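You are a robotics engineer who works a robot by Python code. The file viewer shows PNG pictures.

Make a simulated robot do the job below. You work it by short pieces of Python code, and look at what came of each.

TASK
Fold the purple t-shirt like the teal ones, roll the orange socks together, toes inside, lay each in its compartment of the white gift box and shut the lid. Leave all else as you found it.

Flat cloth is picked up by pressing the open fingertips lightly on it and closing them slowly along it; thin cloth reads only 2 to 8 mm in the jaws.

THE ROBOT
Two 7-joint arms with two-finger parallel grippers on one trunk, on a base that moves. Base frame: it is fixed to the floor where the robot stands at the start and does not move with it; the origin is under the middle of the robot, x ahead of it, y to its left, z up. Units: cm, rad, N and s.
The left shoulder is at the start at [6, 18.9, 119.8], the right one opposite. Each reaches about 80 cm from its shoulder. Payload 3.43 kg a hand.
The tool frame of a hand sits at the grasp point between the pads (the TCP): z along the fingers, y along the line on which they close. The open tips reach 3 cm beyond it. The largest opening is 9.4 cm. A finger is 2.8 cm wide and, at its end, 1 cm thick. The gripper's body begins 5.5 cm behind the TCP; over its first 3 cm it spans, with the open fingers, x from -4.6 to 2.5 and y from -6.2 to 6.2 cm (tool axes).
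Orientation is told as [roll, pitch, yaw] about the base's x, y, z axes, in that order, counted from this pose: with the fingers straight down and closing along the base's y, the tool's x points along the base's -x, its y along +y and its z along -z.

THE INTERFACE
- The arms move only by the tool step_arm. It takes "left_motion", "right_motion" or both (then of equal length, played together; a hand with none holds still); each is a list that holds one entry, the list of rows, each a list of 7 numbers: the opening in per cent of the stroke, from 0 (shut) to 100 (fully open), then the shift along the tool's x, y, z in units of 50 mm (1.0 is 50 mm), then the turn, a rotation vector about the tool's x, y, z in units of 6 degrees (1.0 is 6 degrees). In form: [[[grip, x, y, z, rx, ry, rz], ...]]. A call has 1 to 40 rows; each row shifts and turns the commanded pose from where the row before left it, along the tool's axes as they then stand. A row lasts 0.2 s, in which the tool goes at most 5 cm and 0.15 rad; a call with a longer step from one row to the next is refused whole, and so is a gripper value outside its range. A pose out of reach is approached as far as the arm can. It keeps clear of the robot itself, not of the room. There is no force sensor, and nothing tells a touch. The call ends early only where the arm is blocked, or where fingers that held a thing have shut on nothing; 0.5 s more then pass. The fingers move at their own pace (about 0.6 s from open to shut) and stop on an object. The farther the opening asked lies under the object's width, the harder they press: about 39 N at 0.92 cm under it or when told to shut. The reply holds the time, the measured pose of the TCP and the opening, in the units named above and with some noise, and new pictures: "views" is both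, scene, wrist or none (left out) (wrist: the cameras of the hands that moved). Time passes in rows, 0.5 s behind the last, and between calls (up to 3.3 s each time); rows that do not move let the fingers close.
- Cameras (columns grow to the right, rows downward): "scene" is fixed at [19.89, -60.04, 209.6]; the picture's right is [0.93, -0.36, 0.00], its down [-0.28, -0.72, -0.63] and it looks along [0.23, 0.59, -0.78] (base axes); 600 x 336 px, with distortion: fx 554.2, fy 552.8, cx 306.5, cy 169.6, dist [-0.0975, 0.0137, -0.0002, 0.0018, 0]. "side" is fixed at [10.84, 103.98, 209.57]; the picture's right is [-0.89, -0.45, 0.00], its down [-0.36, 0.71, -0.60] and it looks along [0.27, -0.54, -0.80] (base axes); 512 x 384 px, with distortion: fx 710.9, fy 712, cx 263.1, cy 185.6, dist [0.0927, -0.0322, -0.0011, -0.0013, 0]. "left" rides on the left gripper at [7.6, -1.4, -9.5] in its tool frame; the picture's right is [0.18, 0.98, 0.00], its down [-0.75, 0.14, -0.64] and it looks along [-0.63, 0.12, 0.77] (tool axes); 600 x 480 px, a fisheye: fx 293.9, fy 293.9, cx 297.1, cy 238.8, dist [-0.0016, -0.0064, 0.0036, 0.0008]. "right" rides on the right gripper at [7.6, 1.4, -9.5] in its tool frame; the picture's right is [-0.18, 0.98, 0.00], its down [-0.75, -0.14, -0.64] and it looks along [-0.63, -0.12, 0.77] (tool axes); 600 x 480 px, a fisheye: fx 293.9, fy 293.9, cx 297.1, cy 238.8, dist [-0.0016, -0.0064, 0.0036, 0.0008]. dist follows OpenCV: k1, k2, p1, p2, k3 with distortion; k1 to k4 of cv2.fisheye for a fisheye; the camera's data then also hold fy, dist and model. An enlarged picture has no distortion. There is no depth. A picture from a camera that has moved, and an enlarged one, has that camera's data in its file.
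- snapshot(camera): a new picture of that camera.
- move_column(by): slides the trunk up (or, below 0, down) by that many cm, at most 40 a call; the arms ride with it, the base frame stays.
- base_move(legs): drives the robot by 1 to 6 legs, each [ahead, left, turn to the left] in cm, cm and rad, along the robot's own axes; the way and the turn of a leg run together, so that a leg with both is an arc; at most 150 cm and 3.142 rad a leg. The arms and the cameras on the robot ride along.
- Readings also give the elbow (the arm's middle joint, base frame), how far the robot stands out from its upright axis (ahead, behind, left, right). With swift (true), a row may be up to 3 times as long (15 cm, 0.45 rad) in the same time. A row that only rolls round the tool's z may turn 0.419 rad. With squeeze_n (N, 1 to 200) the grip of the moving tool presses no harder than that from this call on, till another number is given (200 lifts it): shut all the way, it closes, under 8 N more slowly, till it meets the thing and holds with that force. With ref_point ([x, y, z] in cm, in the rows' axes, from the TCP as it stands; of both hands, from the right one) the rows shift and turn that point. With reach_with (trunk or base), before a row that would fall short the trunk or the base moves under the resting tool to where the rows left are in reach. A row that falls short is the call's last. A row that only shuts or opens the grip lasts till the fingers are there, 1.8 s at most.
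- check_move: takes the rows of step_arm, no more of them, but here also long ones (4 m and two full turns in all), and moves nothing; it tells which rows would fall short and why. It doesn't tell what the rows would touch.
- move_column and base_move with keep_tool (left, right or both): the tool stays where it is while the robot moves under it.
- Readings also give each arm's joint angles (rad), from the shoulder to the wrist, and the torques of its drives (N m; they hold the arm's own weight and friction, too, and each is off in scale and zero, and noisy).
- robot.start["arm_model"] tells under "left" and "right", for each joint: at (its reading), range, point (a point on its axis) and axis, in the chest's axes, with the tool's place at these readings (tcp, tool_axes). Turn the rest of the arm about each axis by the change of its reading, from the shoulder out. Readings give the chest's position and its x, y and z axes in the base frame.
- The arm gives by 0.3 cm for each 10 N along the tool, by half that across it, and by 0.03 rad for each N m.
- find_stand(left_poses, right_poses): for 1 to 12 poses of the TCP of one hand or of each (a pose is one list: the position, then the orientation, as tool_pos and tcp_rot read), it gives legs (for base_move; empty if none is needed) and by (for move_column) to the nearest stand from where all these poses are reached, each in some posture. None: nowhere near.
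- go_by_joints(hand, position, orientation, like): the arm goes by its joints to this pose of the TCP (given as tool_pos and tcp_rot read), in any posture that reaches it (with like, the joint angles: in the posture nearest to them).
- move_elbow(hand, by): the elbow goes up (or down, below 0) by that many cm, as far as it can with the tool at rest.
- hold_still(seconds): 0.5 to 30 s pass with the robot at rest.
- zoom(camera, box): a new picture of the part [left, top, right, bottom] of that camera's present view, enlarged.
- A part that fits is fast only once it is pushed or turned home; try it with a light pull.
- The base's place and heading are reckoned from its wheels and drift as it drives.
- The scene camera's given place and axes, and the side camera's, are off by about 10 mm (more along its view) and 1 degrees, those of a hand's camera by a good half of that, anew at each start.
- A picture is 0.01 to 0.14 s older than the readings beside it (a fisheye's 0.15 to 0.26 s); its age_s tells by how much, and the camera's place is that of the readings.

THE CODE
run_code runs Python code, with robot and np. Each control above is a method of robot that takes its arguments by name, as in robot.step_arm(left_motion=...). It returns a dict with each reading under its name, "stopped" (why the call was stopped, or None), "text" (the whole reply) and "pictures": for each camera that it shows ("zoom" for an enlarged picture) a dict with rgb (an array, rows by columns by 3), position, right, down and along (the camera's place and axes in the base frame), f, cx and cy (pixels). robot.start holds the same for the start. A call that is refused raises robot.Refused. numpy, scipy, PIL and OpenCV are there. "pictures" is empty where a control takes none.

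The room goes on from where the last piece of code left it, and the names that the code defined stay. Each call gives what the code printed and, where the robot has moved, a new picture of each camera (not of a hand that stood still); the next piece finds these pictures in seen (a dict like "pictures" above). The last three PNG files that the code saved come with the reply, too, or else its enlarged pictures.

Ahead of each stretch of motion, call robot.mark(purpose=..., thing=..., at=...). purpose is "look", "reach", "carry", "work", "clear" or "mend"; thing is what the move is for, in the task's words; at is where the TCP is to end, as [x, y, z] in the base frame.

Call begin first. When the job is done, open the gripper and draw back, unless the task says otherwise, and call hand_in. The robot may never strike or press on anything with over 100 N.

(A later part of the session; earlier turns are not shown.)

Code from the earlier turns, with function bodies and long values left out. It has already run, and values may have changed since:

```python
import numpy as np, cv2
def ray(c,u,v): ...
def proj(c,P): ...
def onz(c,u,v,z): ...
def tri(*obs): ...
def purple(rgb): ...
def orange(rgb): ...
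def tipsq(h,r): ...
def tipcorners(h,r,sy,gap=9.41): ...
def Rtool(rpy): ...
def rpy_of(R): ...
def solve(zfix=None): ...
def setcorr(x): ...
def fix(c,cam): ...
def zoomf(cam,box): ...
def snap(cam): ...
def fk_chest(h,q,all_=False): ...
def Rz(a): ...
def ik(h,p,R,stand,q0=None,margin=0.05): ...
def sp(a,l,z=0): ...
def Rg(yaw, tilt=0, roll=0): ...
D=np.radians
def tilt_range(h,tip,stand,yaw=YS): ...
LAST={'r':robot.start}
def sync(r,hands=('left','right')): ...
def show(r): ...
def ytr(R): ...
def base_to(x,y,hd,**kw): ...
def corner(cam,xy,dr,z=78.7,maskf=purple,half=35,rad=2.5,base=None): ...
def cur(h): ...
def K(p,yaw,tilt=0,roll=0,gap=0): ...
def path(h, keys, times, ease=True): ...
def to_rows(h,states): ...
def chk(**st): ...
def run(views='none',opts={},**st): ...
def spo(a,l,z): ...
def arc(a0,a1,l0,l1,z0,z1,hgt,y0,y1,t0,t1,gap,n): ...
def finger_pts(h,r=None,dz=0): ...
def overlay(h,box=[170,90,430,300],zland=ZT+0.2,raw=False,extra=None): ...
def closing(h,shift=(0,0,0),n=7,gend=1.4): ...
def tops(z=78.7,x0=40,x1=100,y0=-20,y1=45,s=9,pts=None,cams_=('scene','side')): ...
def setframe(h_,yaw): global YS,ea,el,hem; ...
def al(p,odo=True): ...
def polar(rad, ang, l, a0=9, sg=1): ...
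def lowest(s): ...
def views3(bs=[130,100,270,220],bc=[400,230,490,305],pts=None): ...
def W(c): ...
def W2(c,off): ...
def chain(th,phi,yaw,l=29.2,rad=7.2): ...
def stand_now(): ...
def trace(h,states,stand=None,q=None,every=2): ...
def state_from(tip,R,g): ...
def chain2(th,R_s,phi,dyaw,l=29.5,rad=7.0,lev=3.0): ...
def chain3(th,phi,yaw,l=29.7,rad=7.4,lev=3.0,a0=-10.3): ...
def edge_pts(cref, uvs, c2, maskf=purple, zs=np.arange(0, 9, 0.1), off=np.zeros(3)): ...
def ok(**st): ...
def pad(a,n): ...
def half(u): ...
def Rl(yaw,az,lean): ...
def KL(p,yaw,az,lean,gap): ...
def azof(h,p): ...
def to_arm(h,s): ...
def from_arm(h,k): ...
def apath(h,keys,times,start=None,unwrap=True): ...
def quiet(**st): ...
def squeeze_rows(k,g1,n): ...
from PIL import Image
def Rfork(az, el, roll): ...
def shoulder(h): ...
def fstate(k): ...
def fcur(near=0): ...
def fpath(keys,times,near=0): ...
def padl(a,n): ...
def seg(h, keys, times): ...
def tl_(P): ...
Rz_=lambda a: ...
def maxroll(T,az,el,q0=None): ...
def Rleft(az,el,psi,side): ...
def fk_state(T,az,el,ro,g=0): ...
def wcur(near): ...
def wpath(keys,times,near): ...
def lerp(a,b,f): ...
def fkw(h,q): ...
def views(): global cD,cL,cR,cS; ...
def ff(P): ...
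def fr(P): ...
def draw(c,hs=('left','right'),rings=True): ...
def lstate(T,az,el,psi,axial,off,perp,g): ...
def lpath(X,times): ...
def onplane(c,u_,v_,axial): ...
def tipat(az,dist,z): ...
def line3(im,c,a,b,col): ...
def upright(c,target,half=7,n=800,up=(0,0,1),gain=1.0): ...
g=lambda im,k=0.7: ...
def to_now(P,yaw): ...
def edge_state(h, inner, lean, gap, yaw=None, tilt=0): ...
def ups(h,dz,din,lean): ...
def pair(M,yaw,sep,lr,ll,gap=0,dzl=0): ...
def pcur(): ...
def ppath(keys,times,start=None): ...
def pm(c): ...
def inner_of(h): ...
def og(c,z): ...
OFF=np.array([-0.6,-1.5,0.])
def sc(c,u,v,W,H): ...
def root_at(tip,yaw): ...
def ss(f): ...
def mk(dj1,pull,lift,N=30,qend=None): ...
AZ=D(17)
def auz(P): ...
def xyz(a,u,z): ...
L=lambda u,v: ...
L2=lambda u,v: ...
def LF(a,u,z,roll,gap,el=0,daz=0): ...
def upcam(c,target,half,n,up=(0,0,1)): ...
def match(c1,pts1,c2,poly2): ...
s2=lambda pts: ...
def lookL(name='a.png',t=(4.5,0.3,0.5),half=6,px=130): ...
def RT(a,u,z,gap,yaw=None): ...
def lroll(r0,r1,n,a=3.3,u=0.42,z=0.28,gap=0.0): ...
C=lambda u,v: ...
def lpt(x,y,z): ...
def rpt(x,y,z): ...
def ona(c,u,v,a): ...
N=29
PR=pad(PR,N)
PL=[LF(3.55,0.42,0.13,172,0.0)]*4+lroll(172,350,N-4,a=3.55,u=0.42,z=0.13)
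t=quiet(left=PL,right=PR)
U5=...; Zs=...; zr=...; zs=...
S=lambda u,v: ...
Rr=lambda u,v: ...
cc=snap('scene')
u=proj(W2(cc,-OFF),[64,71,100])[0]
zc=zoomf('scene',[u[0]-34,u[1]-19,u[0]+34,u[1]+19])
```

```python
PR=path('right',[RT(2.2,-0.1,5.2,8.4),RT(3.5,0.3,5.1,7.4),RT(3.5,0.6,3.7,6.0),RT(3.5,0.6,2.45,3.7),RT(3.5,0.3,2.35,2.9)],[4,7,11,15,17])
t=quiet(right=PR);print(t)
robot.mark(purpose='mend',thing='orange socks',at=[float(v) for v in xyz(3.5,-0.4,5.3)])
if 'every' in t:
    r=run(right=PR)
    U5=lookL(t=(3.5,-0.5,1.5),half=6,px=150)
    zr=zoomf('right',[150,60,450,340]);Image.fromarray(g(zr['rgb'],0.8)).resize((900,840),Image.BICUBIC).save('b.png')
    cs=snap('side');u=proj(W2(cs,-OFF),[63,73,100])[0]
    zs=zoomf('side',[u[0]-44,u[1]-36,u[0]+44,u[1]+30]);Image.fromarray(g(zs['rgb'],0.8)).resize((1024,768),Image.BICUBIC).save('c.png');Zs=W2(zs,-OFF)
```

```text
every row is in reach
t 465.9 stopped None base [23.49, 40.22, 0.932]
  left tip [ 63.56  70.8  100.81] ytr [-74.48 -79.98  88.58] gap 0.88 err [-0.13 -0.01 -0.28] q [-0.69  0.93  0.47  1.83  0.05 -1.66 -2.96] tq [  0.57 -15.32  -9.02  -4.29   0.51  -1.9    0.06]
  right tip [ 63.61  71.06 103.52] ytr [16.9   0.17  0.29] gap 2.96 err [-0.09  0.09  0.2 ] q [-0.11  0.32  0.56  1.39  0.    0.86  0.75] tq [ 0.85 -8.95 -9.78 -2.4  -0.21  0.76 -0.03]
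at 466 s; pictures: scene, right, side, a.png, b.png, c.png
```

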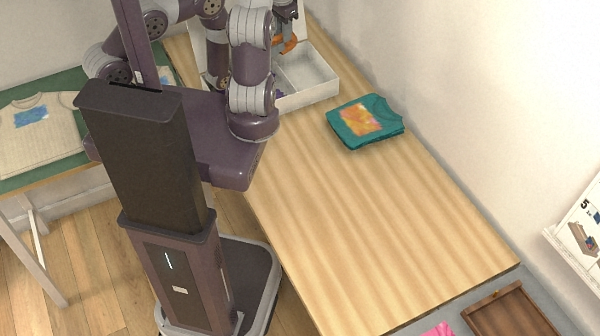

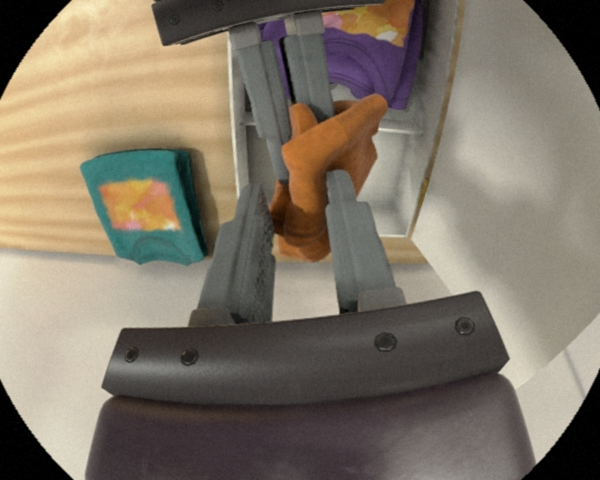

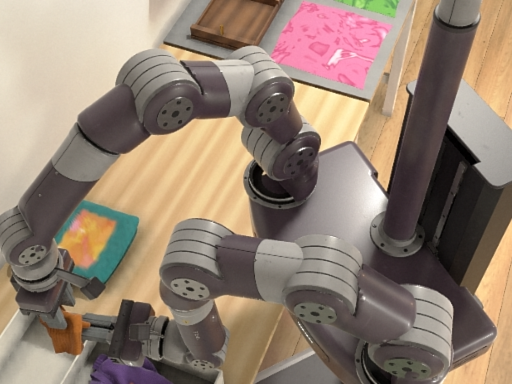

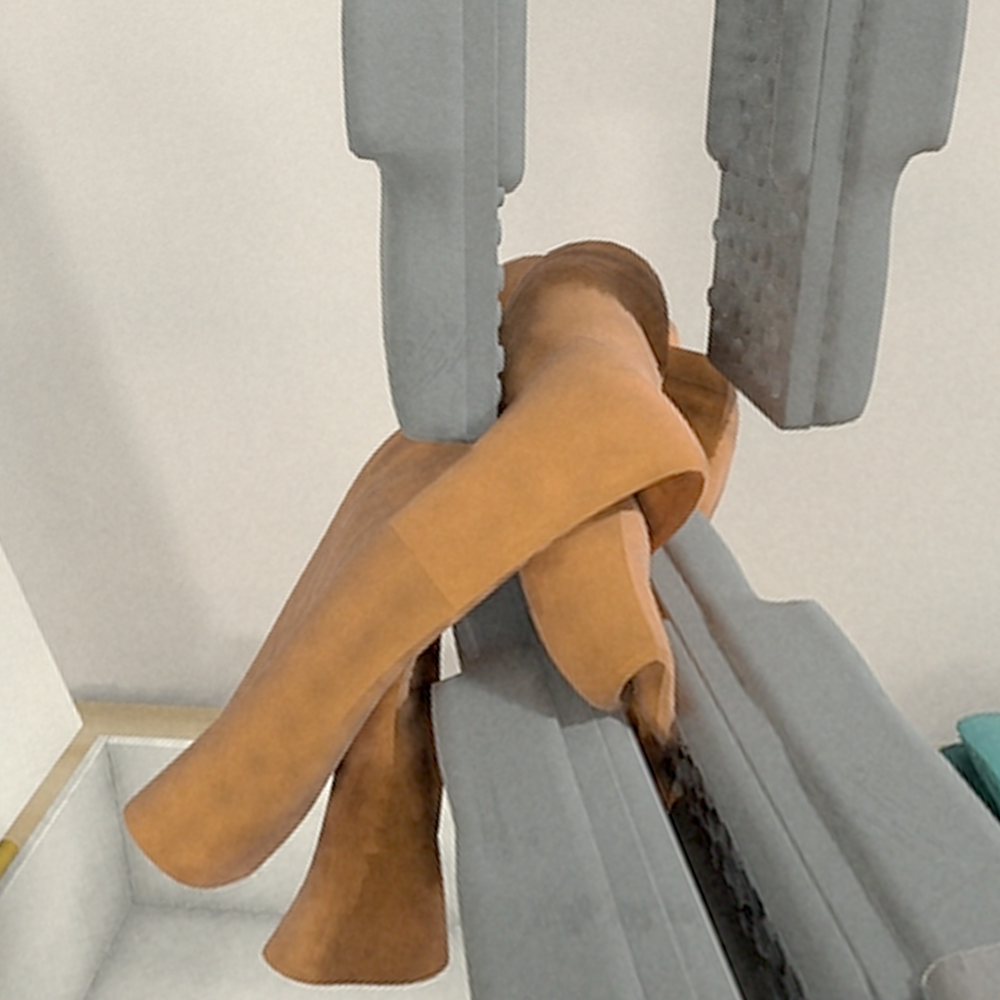

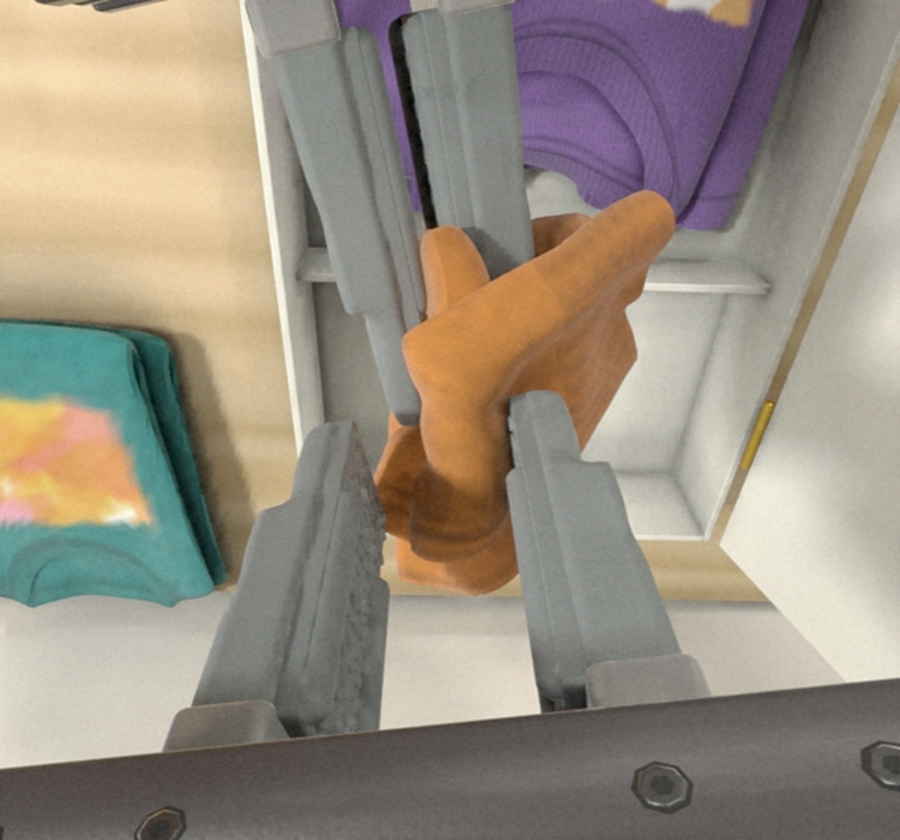

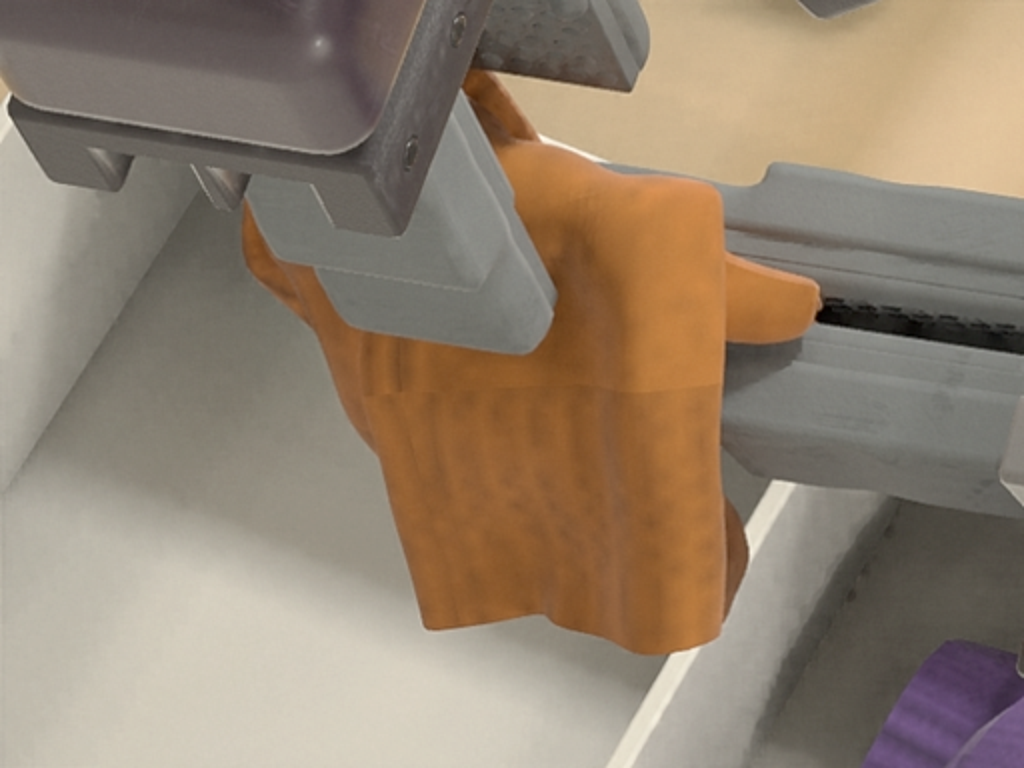

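```python
PR=path('right',[RT(3.5,-0.35,2.42,1.5)],[4]);k=np.array(RT(3.5,-0.42,2.45,0));k2=k.copy();k2[2]+=0.02;PR=np.vstack([PR,k,k2,k,k2])
r=run(right=PR)
U5=lookL(t=(3.5,-0.5,1.5),half=6,px=150)
zr=zoomf('right',[150,60,450,340]);Image.fromarray(g(zr['rgb'],0.8)).resize((900,840),Image.BICUBIC).save('b.png')
```

```text
t 468.2 stopped None base [23.49, 40.22, 0.932]
  left tip [ 63.56  70.75 100.84] ytr [-74.2  -79.98  88.98] gap 0.88 err [-0.13 -0.06 -0.25] q [-0.69  0.93  0.48  1.83  0.05 -1.66 -2.96] tq [  1.48 -14.96  -8.9   -4.     0.83  -1.85   0.07]
  right tip [ 63.36  71.7  103.66] ytr [16.9   0.06  0.4 ] gap 0.85 err [-0.13  0.04  0.22] q [-0.12  0.33  0.56  1.37  0.    0.87  0.76] tq [ 1.62 -8.81 -9.71 -2.21 -0.23  1.33 -0.04]
at 468 s; pictures: scene, right, side, a.png, b.png
```

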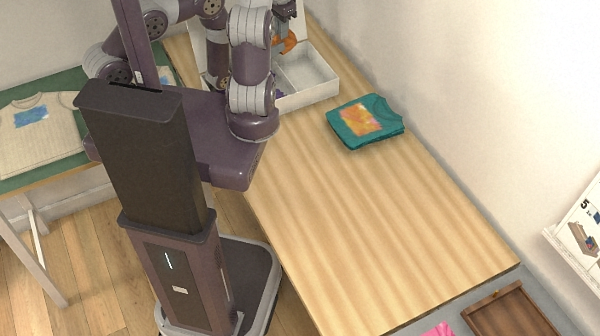

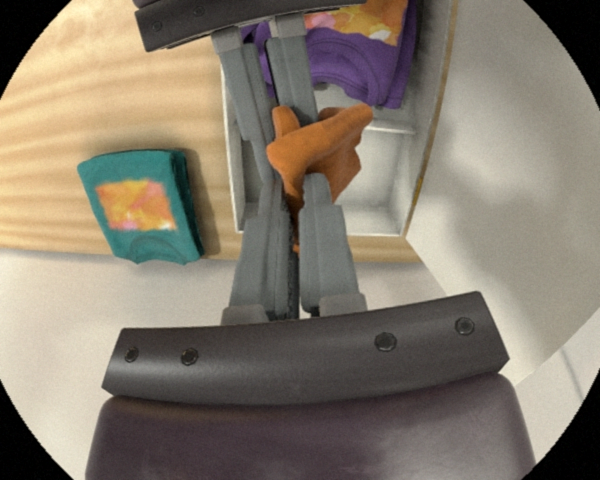

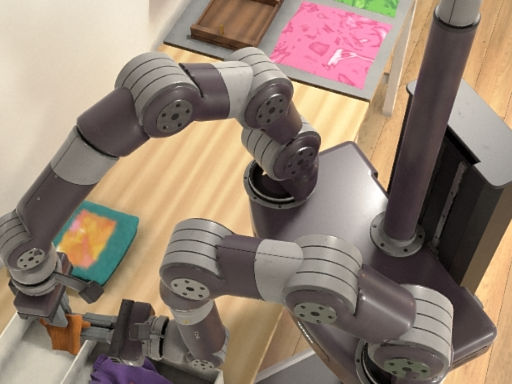

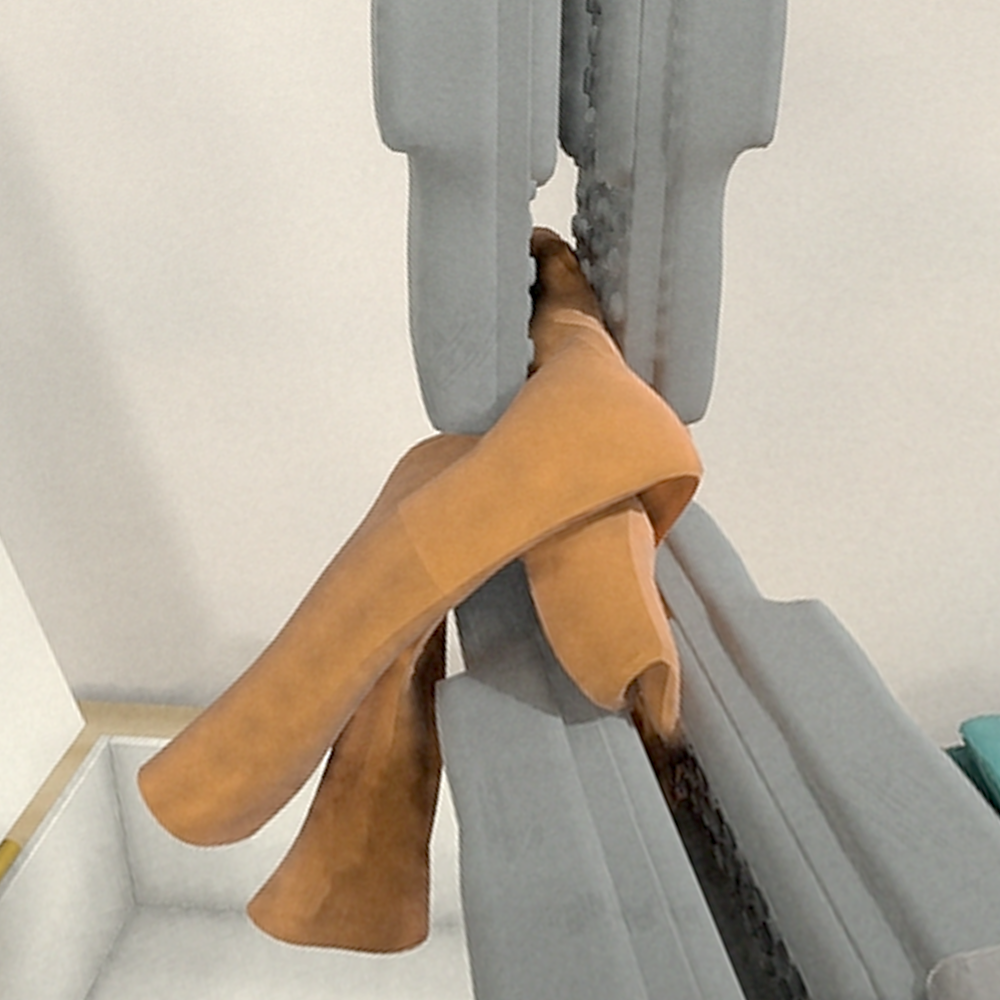

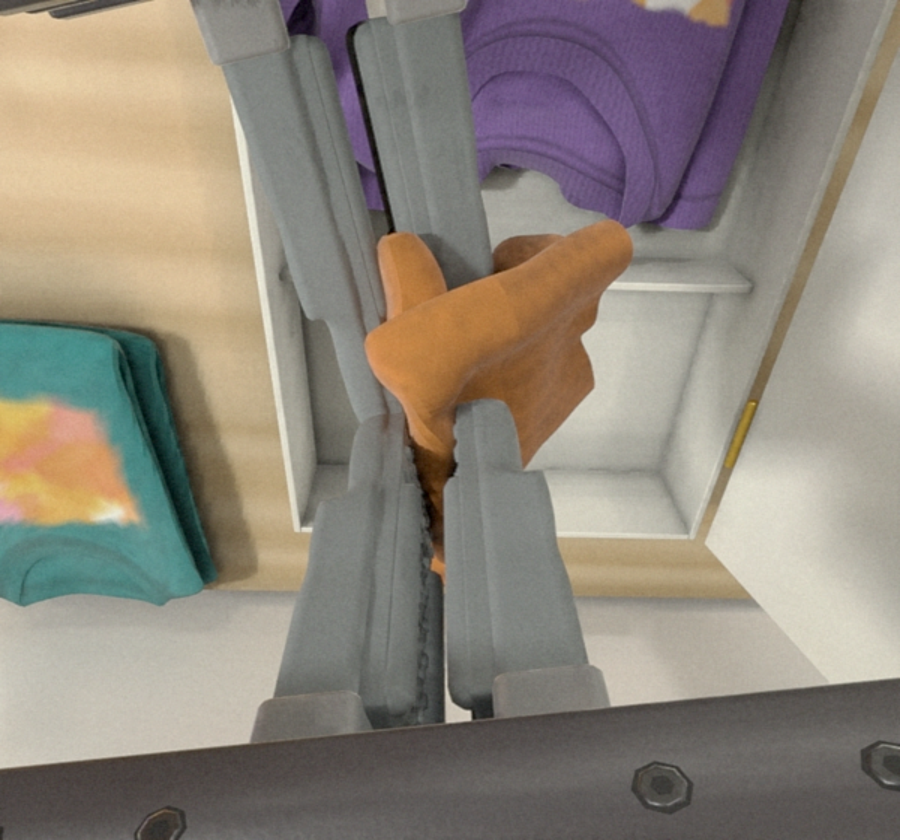

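```python
PL=seg('left',[LF(3.6,0.5,-0.25,350,2.3),LF(6.0,0.5,-0.4,350,2.5)],[4,9])
PR=pad(path('right',[RT(3.5,-0.42,2.7,0)],[3]),9)
t=quiet(left=PL,right=PR);print(t)
r=run(left=PL,right=PR)
U5=lookL(t=(4.5,-0.5,1.0),half=6,px=150)
cc=snap('scene');u=proj(W2(cc,-OFF),[64,71,101])[0]
zc=zoomf('scene',[u[0]-34,u[1]-19,u[0]+34,u[1]+19]);Image.fromarray(g(zc['rgb'],0.8)).resize((1200,670),Image.BICUBIC).save('c.png');Zc=W2(zc,-OFF)
```

```text
every row is in reach
t 470.5 stopped None base [23.49, 40.22, 0.932]
  left tip [ 61.3   70.06 100.44] ytr [-75.57 -80.04  87.38] gap 2.34 err [-0.07  0.03 -0.11] q [-0.7   0.92  0.52  1.88  0.06 -1.74 -2.96] tq [ -0.53 -12.42  -7.13  -2.85  -0.08  -1.21   0.1 ]
  right tip [ 63.35  71.61 103.75] ytr [17.07 -0.    0.  ] gap 0.83 err [-0.14 -0.03  0.08] q [-0.13  0.34  0.55  1.37  0.    0.88  0.76] tq [  0.31 -10.28 -13.05  -3.92   0.33   0.14  -0.01]
at 472 s; pictures: scene, left, side, a.png, c.png
```

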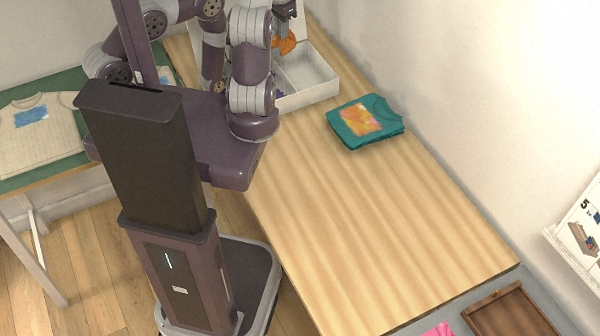

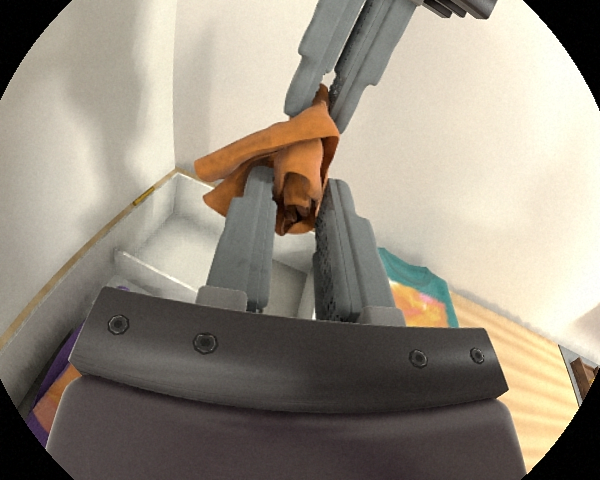

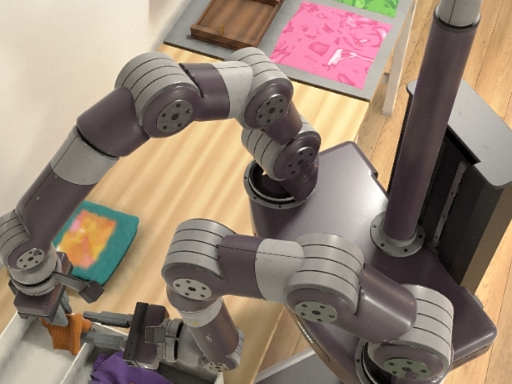

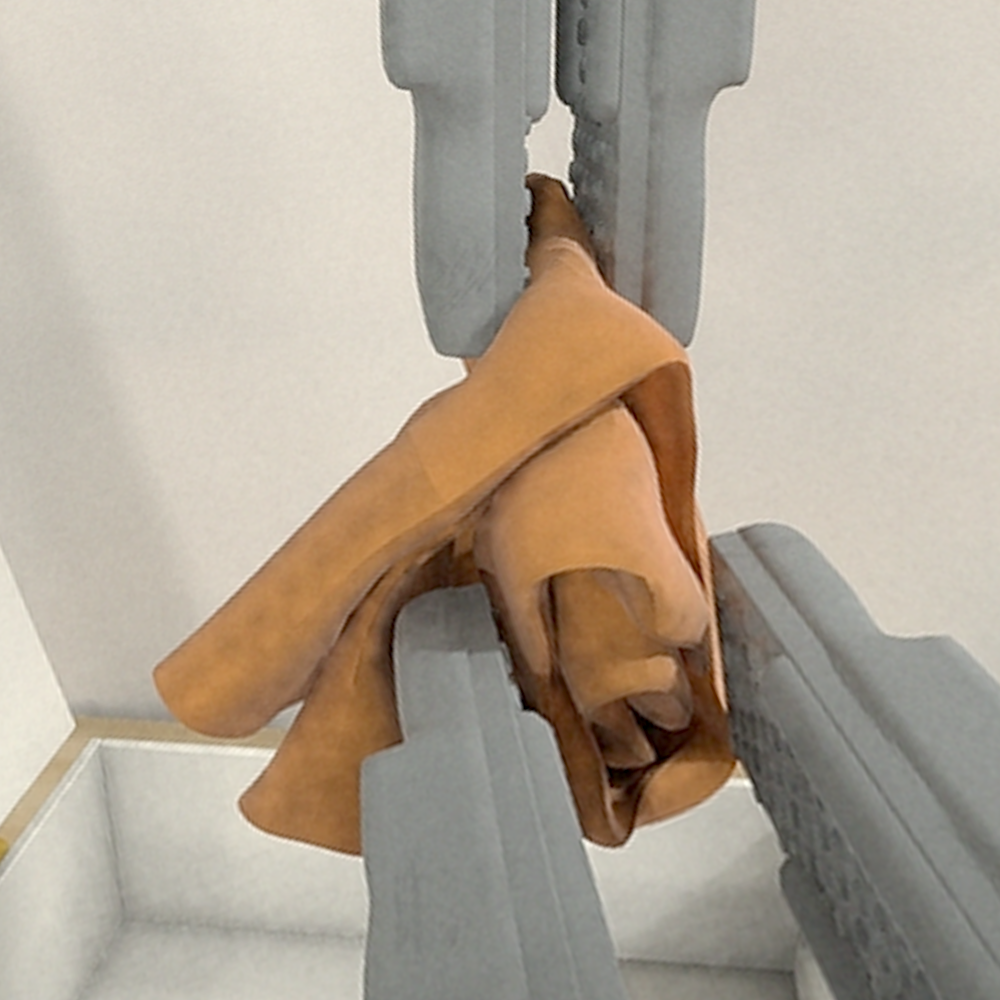

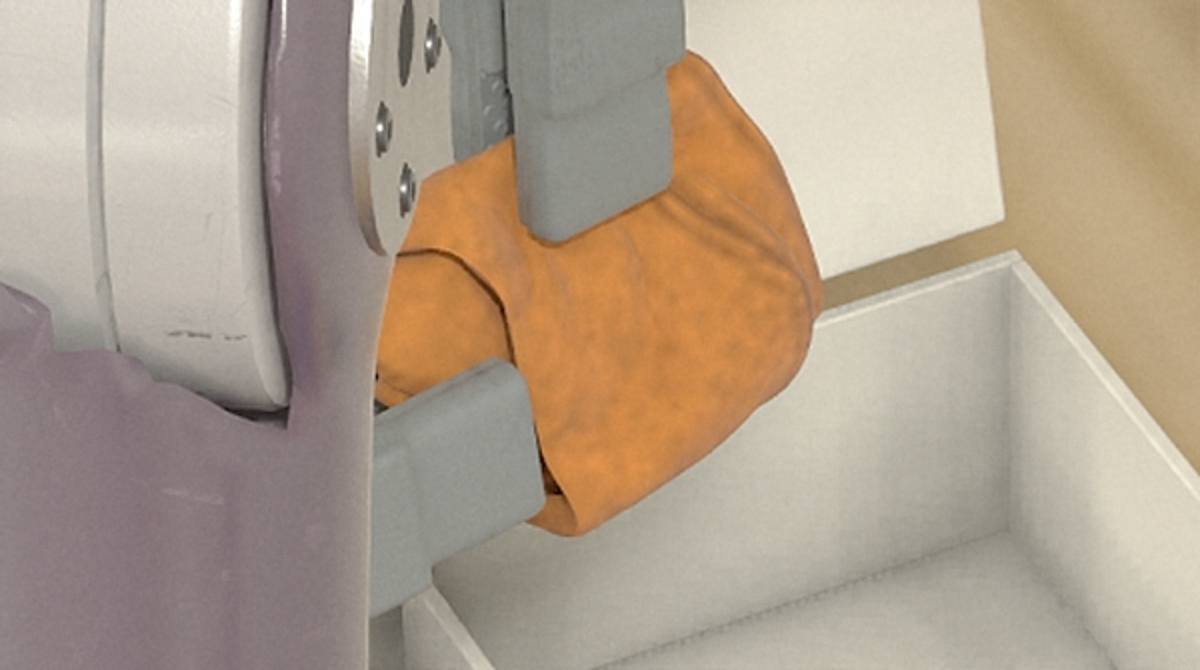

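```python
N=24
PL=padl(seg('left',[LF(9.5,0.5,-0.3,350,2.8),LF(13.0,0.5,0.8,350,3.2)],[4,9]),N)
s=cur('right')
PR=path('right',[list(s[:3]+[0.8,0.25,0])+[AZ,0,0,0],[68,73.8,102.5,D(32),0,D(-4),0],[73,76.3,97,D(70),0,D(-17),0],[74.8,77,91,D(95),0,D(-30),0]],[3,9,17,N])
t=quiet(left=PL,right=PR);print(t)
trace('right',PR,every=3)
PD=np.array([[75.3,77,85,D(95),0,D(-32),0],[72.5,77,82,D(95),0,D(-27),0],[70.6,77,80.7,D(95),0,D(-20),0]])
q=trace('right',PR,every=0);trace('right',PD,q=q,every=1)
```

```text
every row is in reach
1 [-0.12  0.35  0.55  1.36 -0.    0.88  0.76] 0.0
4 [-0.11  0.39  0.53  1.32 -0.    0.91  0.73] 0.0
7 [-0.1   0.49  0.47  1.24 -0.04  0.96  0.61] 0.0
10 [-0.1   0.76  0.09  1.37 -0.1   0.96  0.47] 0.0
13 [-0.11  0.99 -0.21  1.44 -0.21  0.96  0.29] 0.0
16 [-0.13  1.05 -0.19  1.42 -0.35  0.88  0.15] 0.0
19 [-0.16  1.07 -0.15  1.47 -0.55  0.73  0.12] 0.0
22 [-0.18  1.08 -0.08  1.54 -0.91  0.55  0.29] 0.0
1 [-0.18  1.22 -0.    1.44 -1.25  0.5   0.59] 0.0
2 [-0.2   1.27 -0.01  1.42 -1.13  0.45  0.51] 0.0
3 [-0.19  1.31 -0.05  1.42 -0.83  0.41  0.22] 0.0
at 473 s; pictures: scene, side
```

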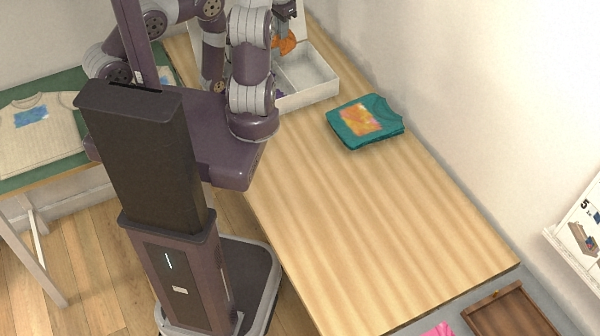

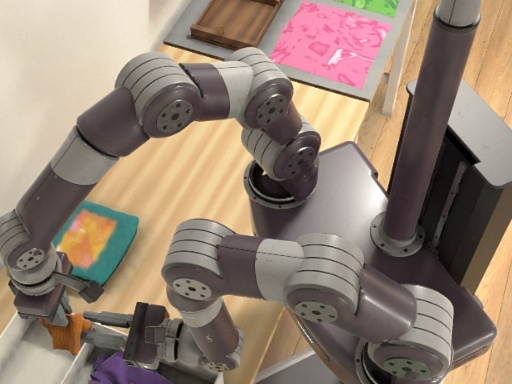

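```python
PR=path('right',[list(s[:3]+[0.8,0.25,0])+[AZ,0,0,0],[68,73.8,102.0,D(36),0,D(0),0],[73,76.3,96.5,D(76),0,D(-14),0],[74.8,77,91,D(95),0,D(-30),0]],[3,9,17,N])
t=quiet(left=PL,right=PR);print(t)
robot.mark(purpose='carry',thing='orange socks',at=[69.6,77,83.5])
if 'every' in t:
    r=run(left=PL,right=PR)
    zr=zoomf('right',[150,20,450,300]);Image.fromarray(g(zr['rgb'],0.8)).resize((900,840),Image.BICUBIC).save('b.png')
    cc=snap('scene');u=proj(W2(cc,-OFF),[75,74,88])[0]
    zc=zoomf('scene',[u[0]-34,u[1]-19,u[0]+34,u[1]+19]);Image.fromarray(g(zc['rgb'],0.8)).resize((1200,670),Image.BICUBIC).save('a.png');Zc=W2(zc,-OFF)
    cs=snap('side');u=proj(W2(cs,-OFF),[75,77,88])[0];print(u)
    x0=max(0,u[0]-44);y1=min(383,u[1]+30)
    zs=zoomf('side',[x0,y1-66,x0+88,y1]);Image.fromarray(g(zs['rgb'],0.8)).resize((1024,768),Image.BICUBIC).save('c.png');Zs=W2(zs,-OFF)
```

```text
every row is in reach
t 477.6 stopped None base [23.49, 40.22, 0.932]
  left tip [ 54.58  68.02 101.59] ytr [-73.68 -80.1   89.38] gap 3.23 err [-0.1   0.05 -0.17] q [-0.72  0.78  0.73  2.    0.09 -1.94 -2.94] tq [ -0.48 -10.74  -5.84  -1.61  -0.06  -1.15   0.09]
  right tip [74.69 77.   91.14] ytr [ 94.6   -0.11 -29.91] gap 0.74 err [-0.11  0.02  0.14] q [-0.18  0.74  0.66  1.06 -0.89  0.58  0.2 ] tq [  0.31 -12.94 -13.43  -3.8   -0.39   0.36  -0.07]
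[  8.91 355.24]
at 479 s; pictures: scene, right, left, side, b.png, a.png, c.png
```

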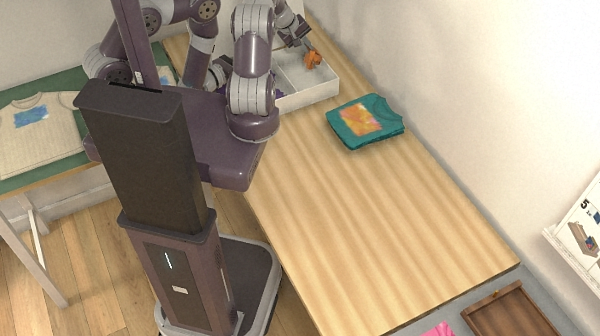

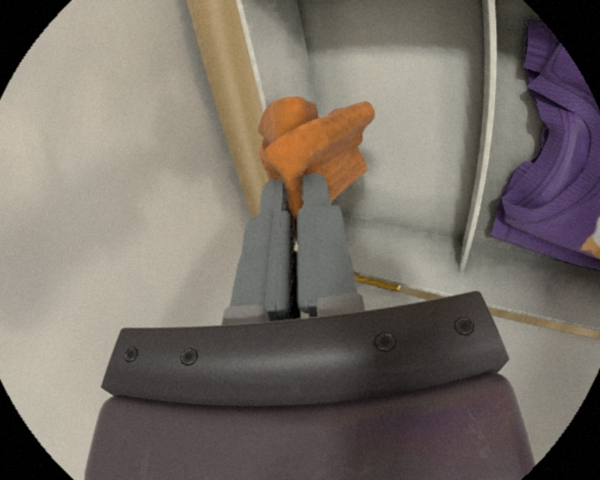

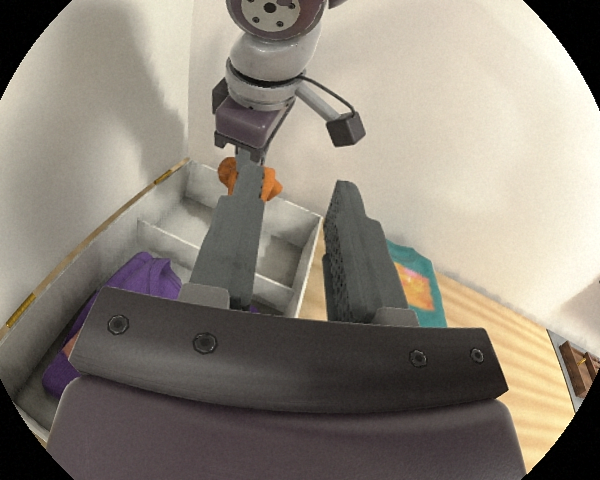

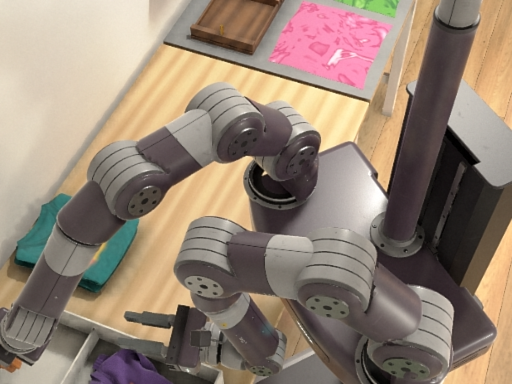

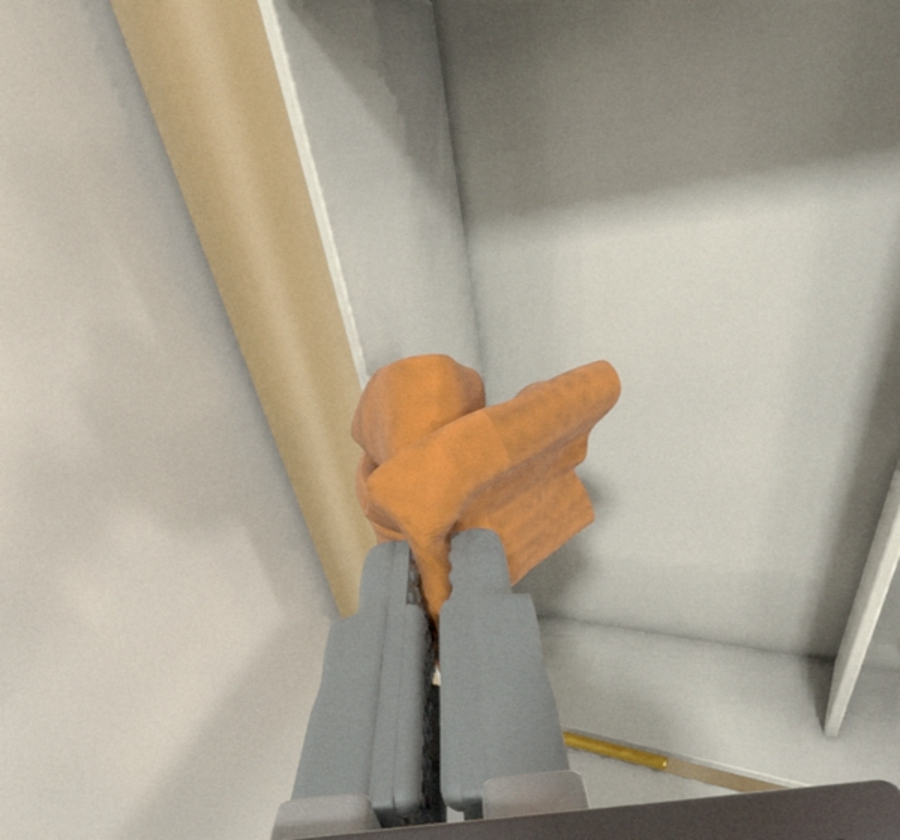

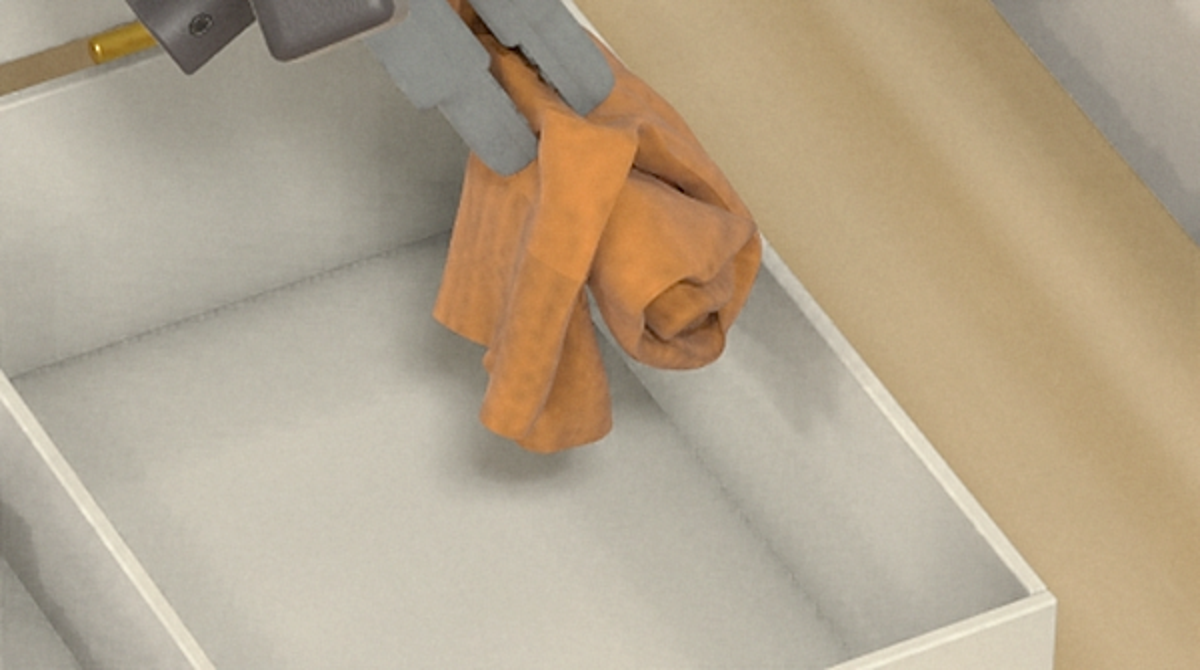

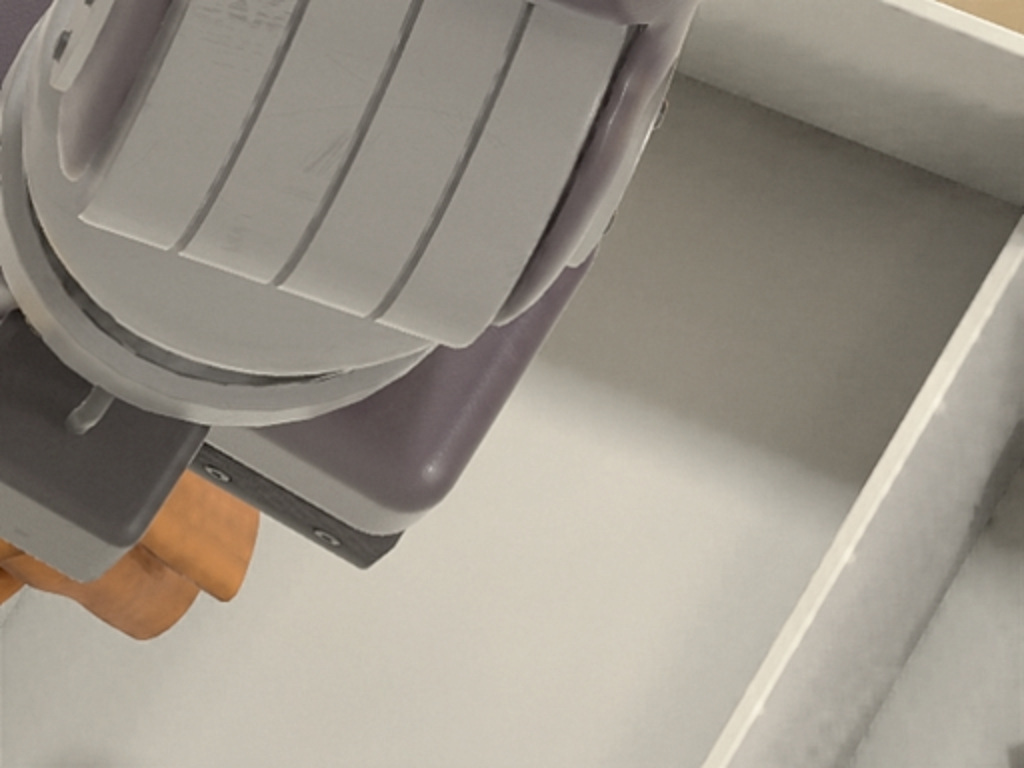

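```python
Rr=lambda u,v:(zr,*sc(zr,u,v,900,840))
C=lambda u,v:(Zc,*sc(zc,u,v,1200,670))
tp=rpt(0,0,3);Rn=Rtool(LAST['r']['right_tcp_rot'])
for n,obs in [('A cuff root',[C(497,432),Rr(612,368)]),('A cuff far',[C(435,316),Rr(592,520)]),('fold1 root',[C(672,288),Rr(430,356)]),('A top root',[C(634,150),Rr(368,492)]),('fold1 under',[C(615,200),Rr(420,435)]),('B cuff root',[C(560,450),Rr(535,385)]),('toe side',[C(752,225),Rr(353,432)])]:
    P,e=tri(*obs);print(n,P,'tool',(P-tp)@Rn,np.round(e,2))
zl=zoomf('left',[205,135,305,215]);Image.fromarray(g(zl['rgb'],0.9)).resize((1000,800),Image.BICUBIC).save('b.png')
cc=snap('scene');u=proj(W2(cc,-OFF),[76,74,88.5])[0]
z_=zoomf('scene',[u[0]-22,u[1]-14,u[0]+22,u[1]+12]);Image.fromarray(g(z_['rgb'],0.8)).resize((1200,710),Image.BICUBIC).save('a.png')
# far wall and divider in the right camera
cr=snap('right')
for n,p,z in [('far rim',(240,10),86),('far rim',(262,100),86),('divider top',(489,30),84.1),('divider top',(485,150),84.1),('divider top',(463,265),84.1)]: print(n,onz(cr,*p,z))
```

```text
A cuff root [72.28 73.42 86.95] tool [3.37 4.42 2.29] [0.06 0.06]
A cuff far [72.73 77.85 86.29] tool [-1.01  4.05  3.26] [0.05 0.05]
fold1 root [75.37 72.5  89.95] tool [4.55 0.33 1.19] [0.34 0.34]
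A top root [75.71 74.67 91.85] tool [ 2.41 -1.07 -0.2 ] [0. 0.]
fold1 under [74.67 73.49 91.6 ] tool [ 3.5   0.04 -0.54] [0.25 0.25]
B cuff root [74.39 74.44 85.29] tool [2.52 3.36 4.82] [0.33 0.33]
toe side [78.15 74.66 89.16] tool [ 2.61 -1.83  3.35] [0.13 0.13]
far rim [80.36 67.47 86.  ]
far rim [79.87 73.78 86.  ]
divider top [66.41 68.84 84.1 ]
divider top [65.78 75.85 84.1 ]
divider top [64.92 85.43 84.1 ]
at 481 s; pictures: b.png, a.png
```

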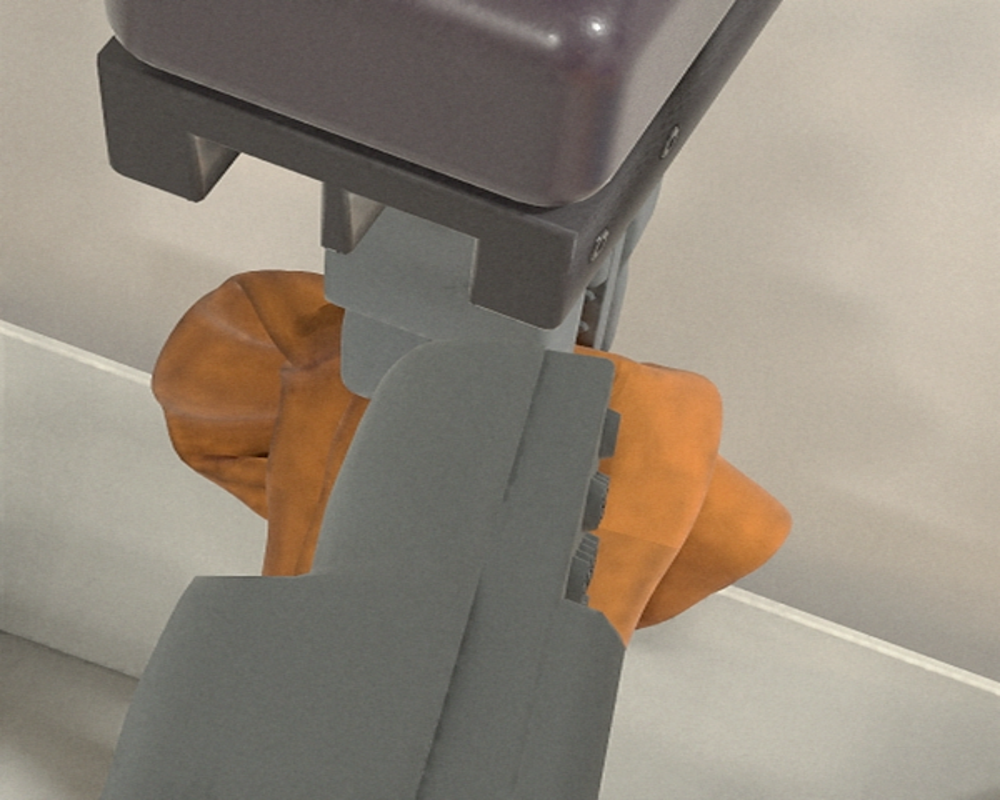

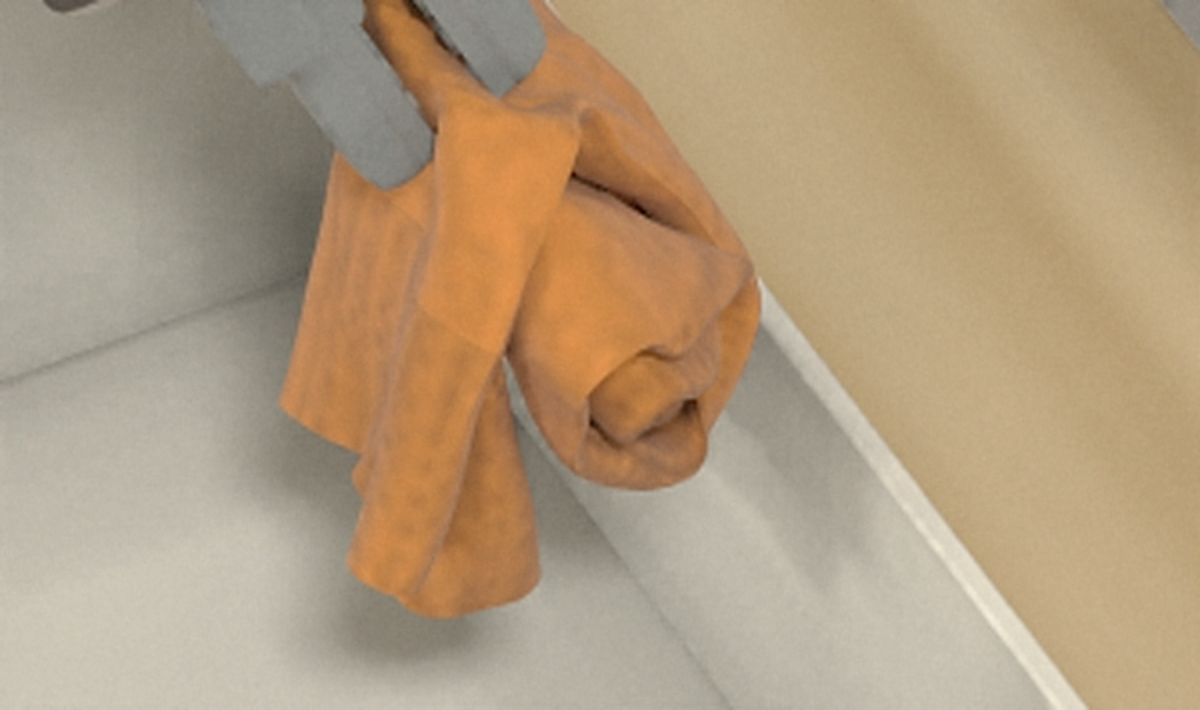

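```python
def PT(x,z,lean,gap=0,y=None): return [x,77+(x-74.7)*np.tan(D(5)) if y is None else y,z,D(95),0,D(-lean),gap]
PR=path('right',[PT(74.4,87.0,45),PT(74.3,84.4,48),PT(73.5,83.6,47),PT(71.7,83.4,42)],[7,11,14,19])
t=quiet(right=PR);print(t)
def lookS(name='a.png',t=(73,74,82),w=26):
    cc=snap('scene');u=proj(W2(cc,-OFF),t)[0]
    z=zoomf('scene',[u[0]-w,u[1]-w*0.56,u[0]+w,u[1]+w*0.56]);Image.fromarray(g(z['rgb'],0.8)).resize((1200,672),Image.BICUBIC).save(name);return z
if 'every' in t:
    r=run(right=PR)
    zr=zoomf('right',[170,40,430,280]);Image.fromarray(g(zr['rgb'],0.8)).resize((910,840),Image.BICUBIC).save('b.png')
    zc=lookS(t=(73,75,82.5));Zc=W2(zc,-OFF)
```

```text
every row is in reach
t 486.4 stopped None base [23.49, 40.22, 0.932]
  left tip [ 54.56  68.06 101.61] ytr [-73.68 -80.1   89.38] gap 3.23 err [-0.12  0.09 -0.15] q [-0.72  0.79  0.75  1.98  0.08 -1.94 -2.94] tq [ -0.66 -10.72  -5.75  -1.58  -0.07  -1.16   0.08]
  right tip [71.62 76.79 83.47] ytr [ 94.77  -0.   -42.17] gap 0.7 err [-0.09  0.06  0.06] q [-0.32  0.92  0.83  0.91 -1.39  0.68  0.82] tq [  0.66 -12.97 -11.25  -2.73  -0.31   0.92  -0.04]
at 486 s; pictures: scene, right, side, b.png, a.png
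```

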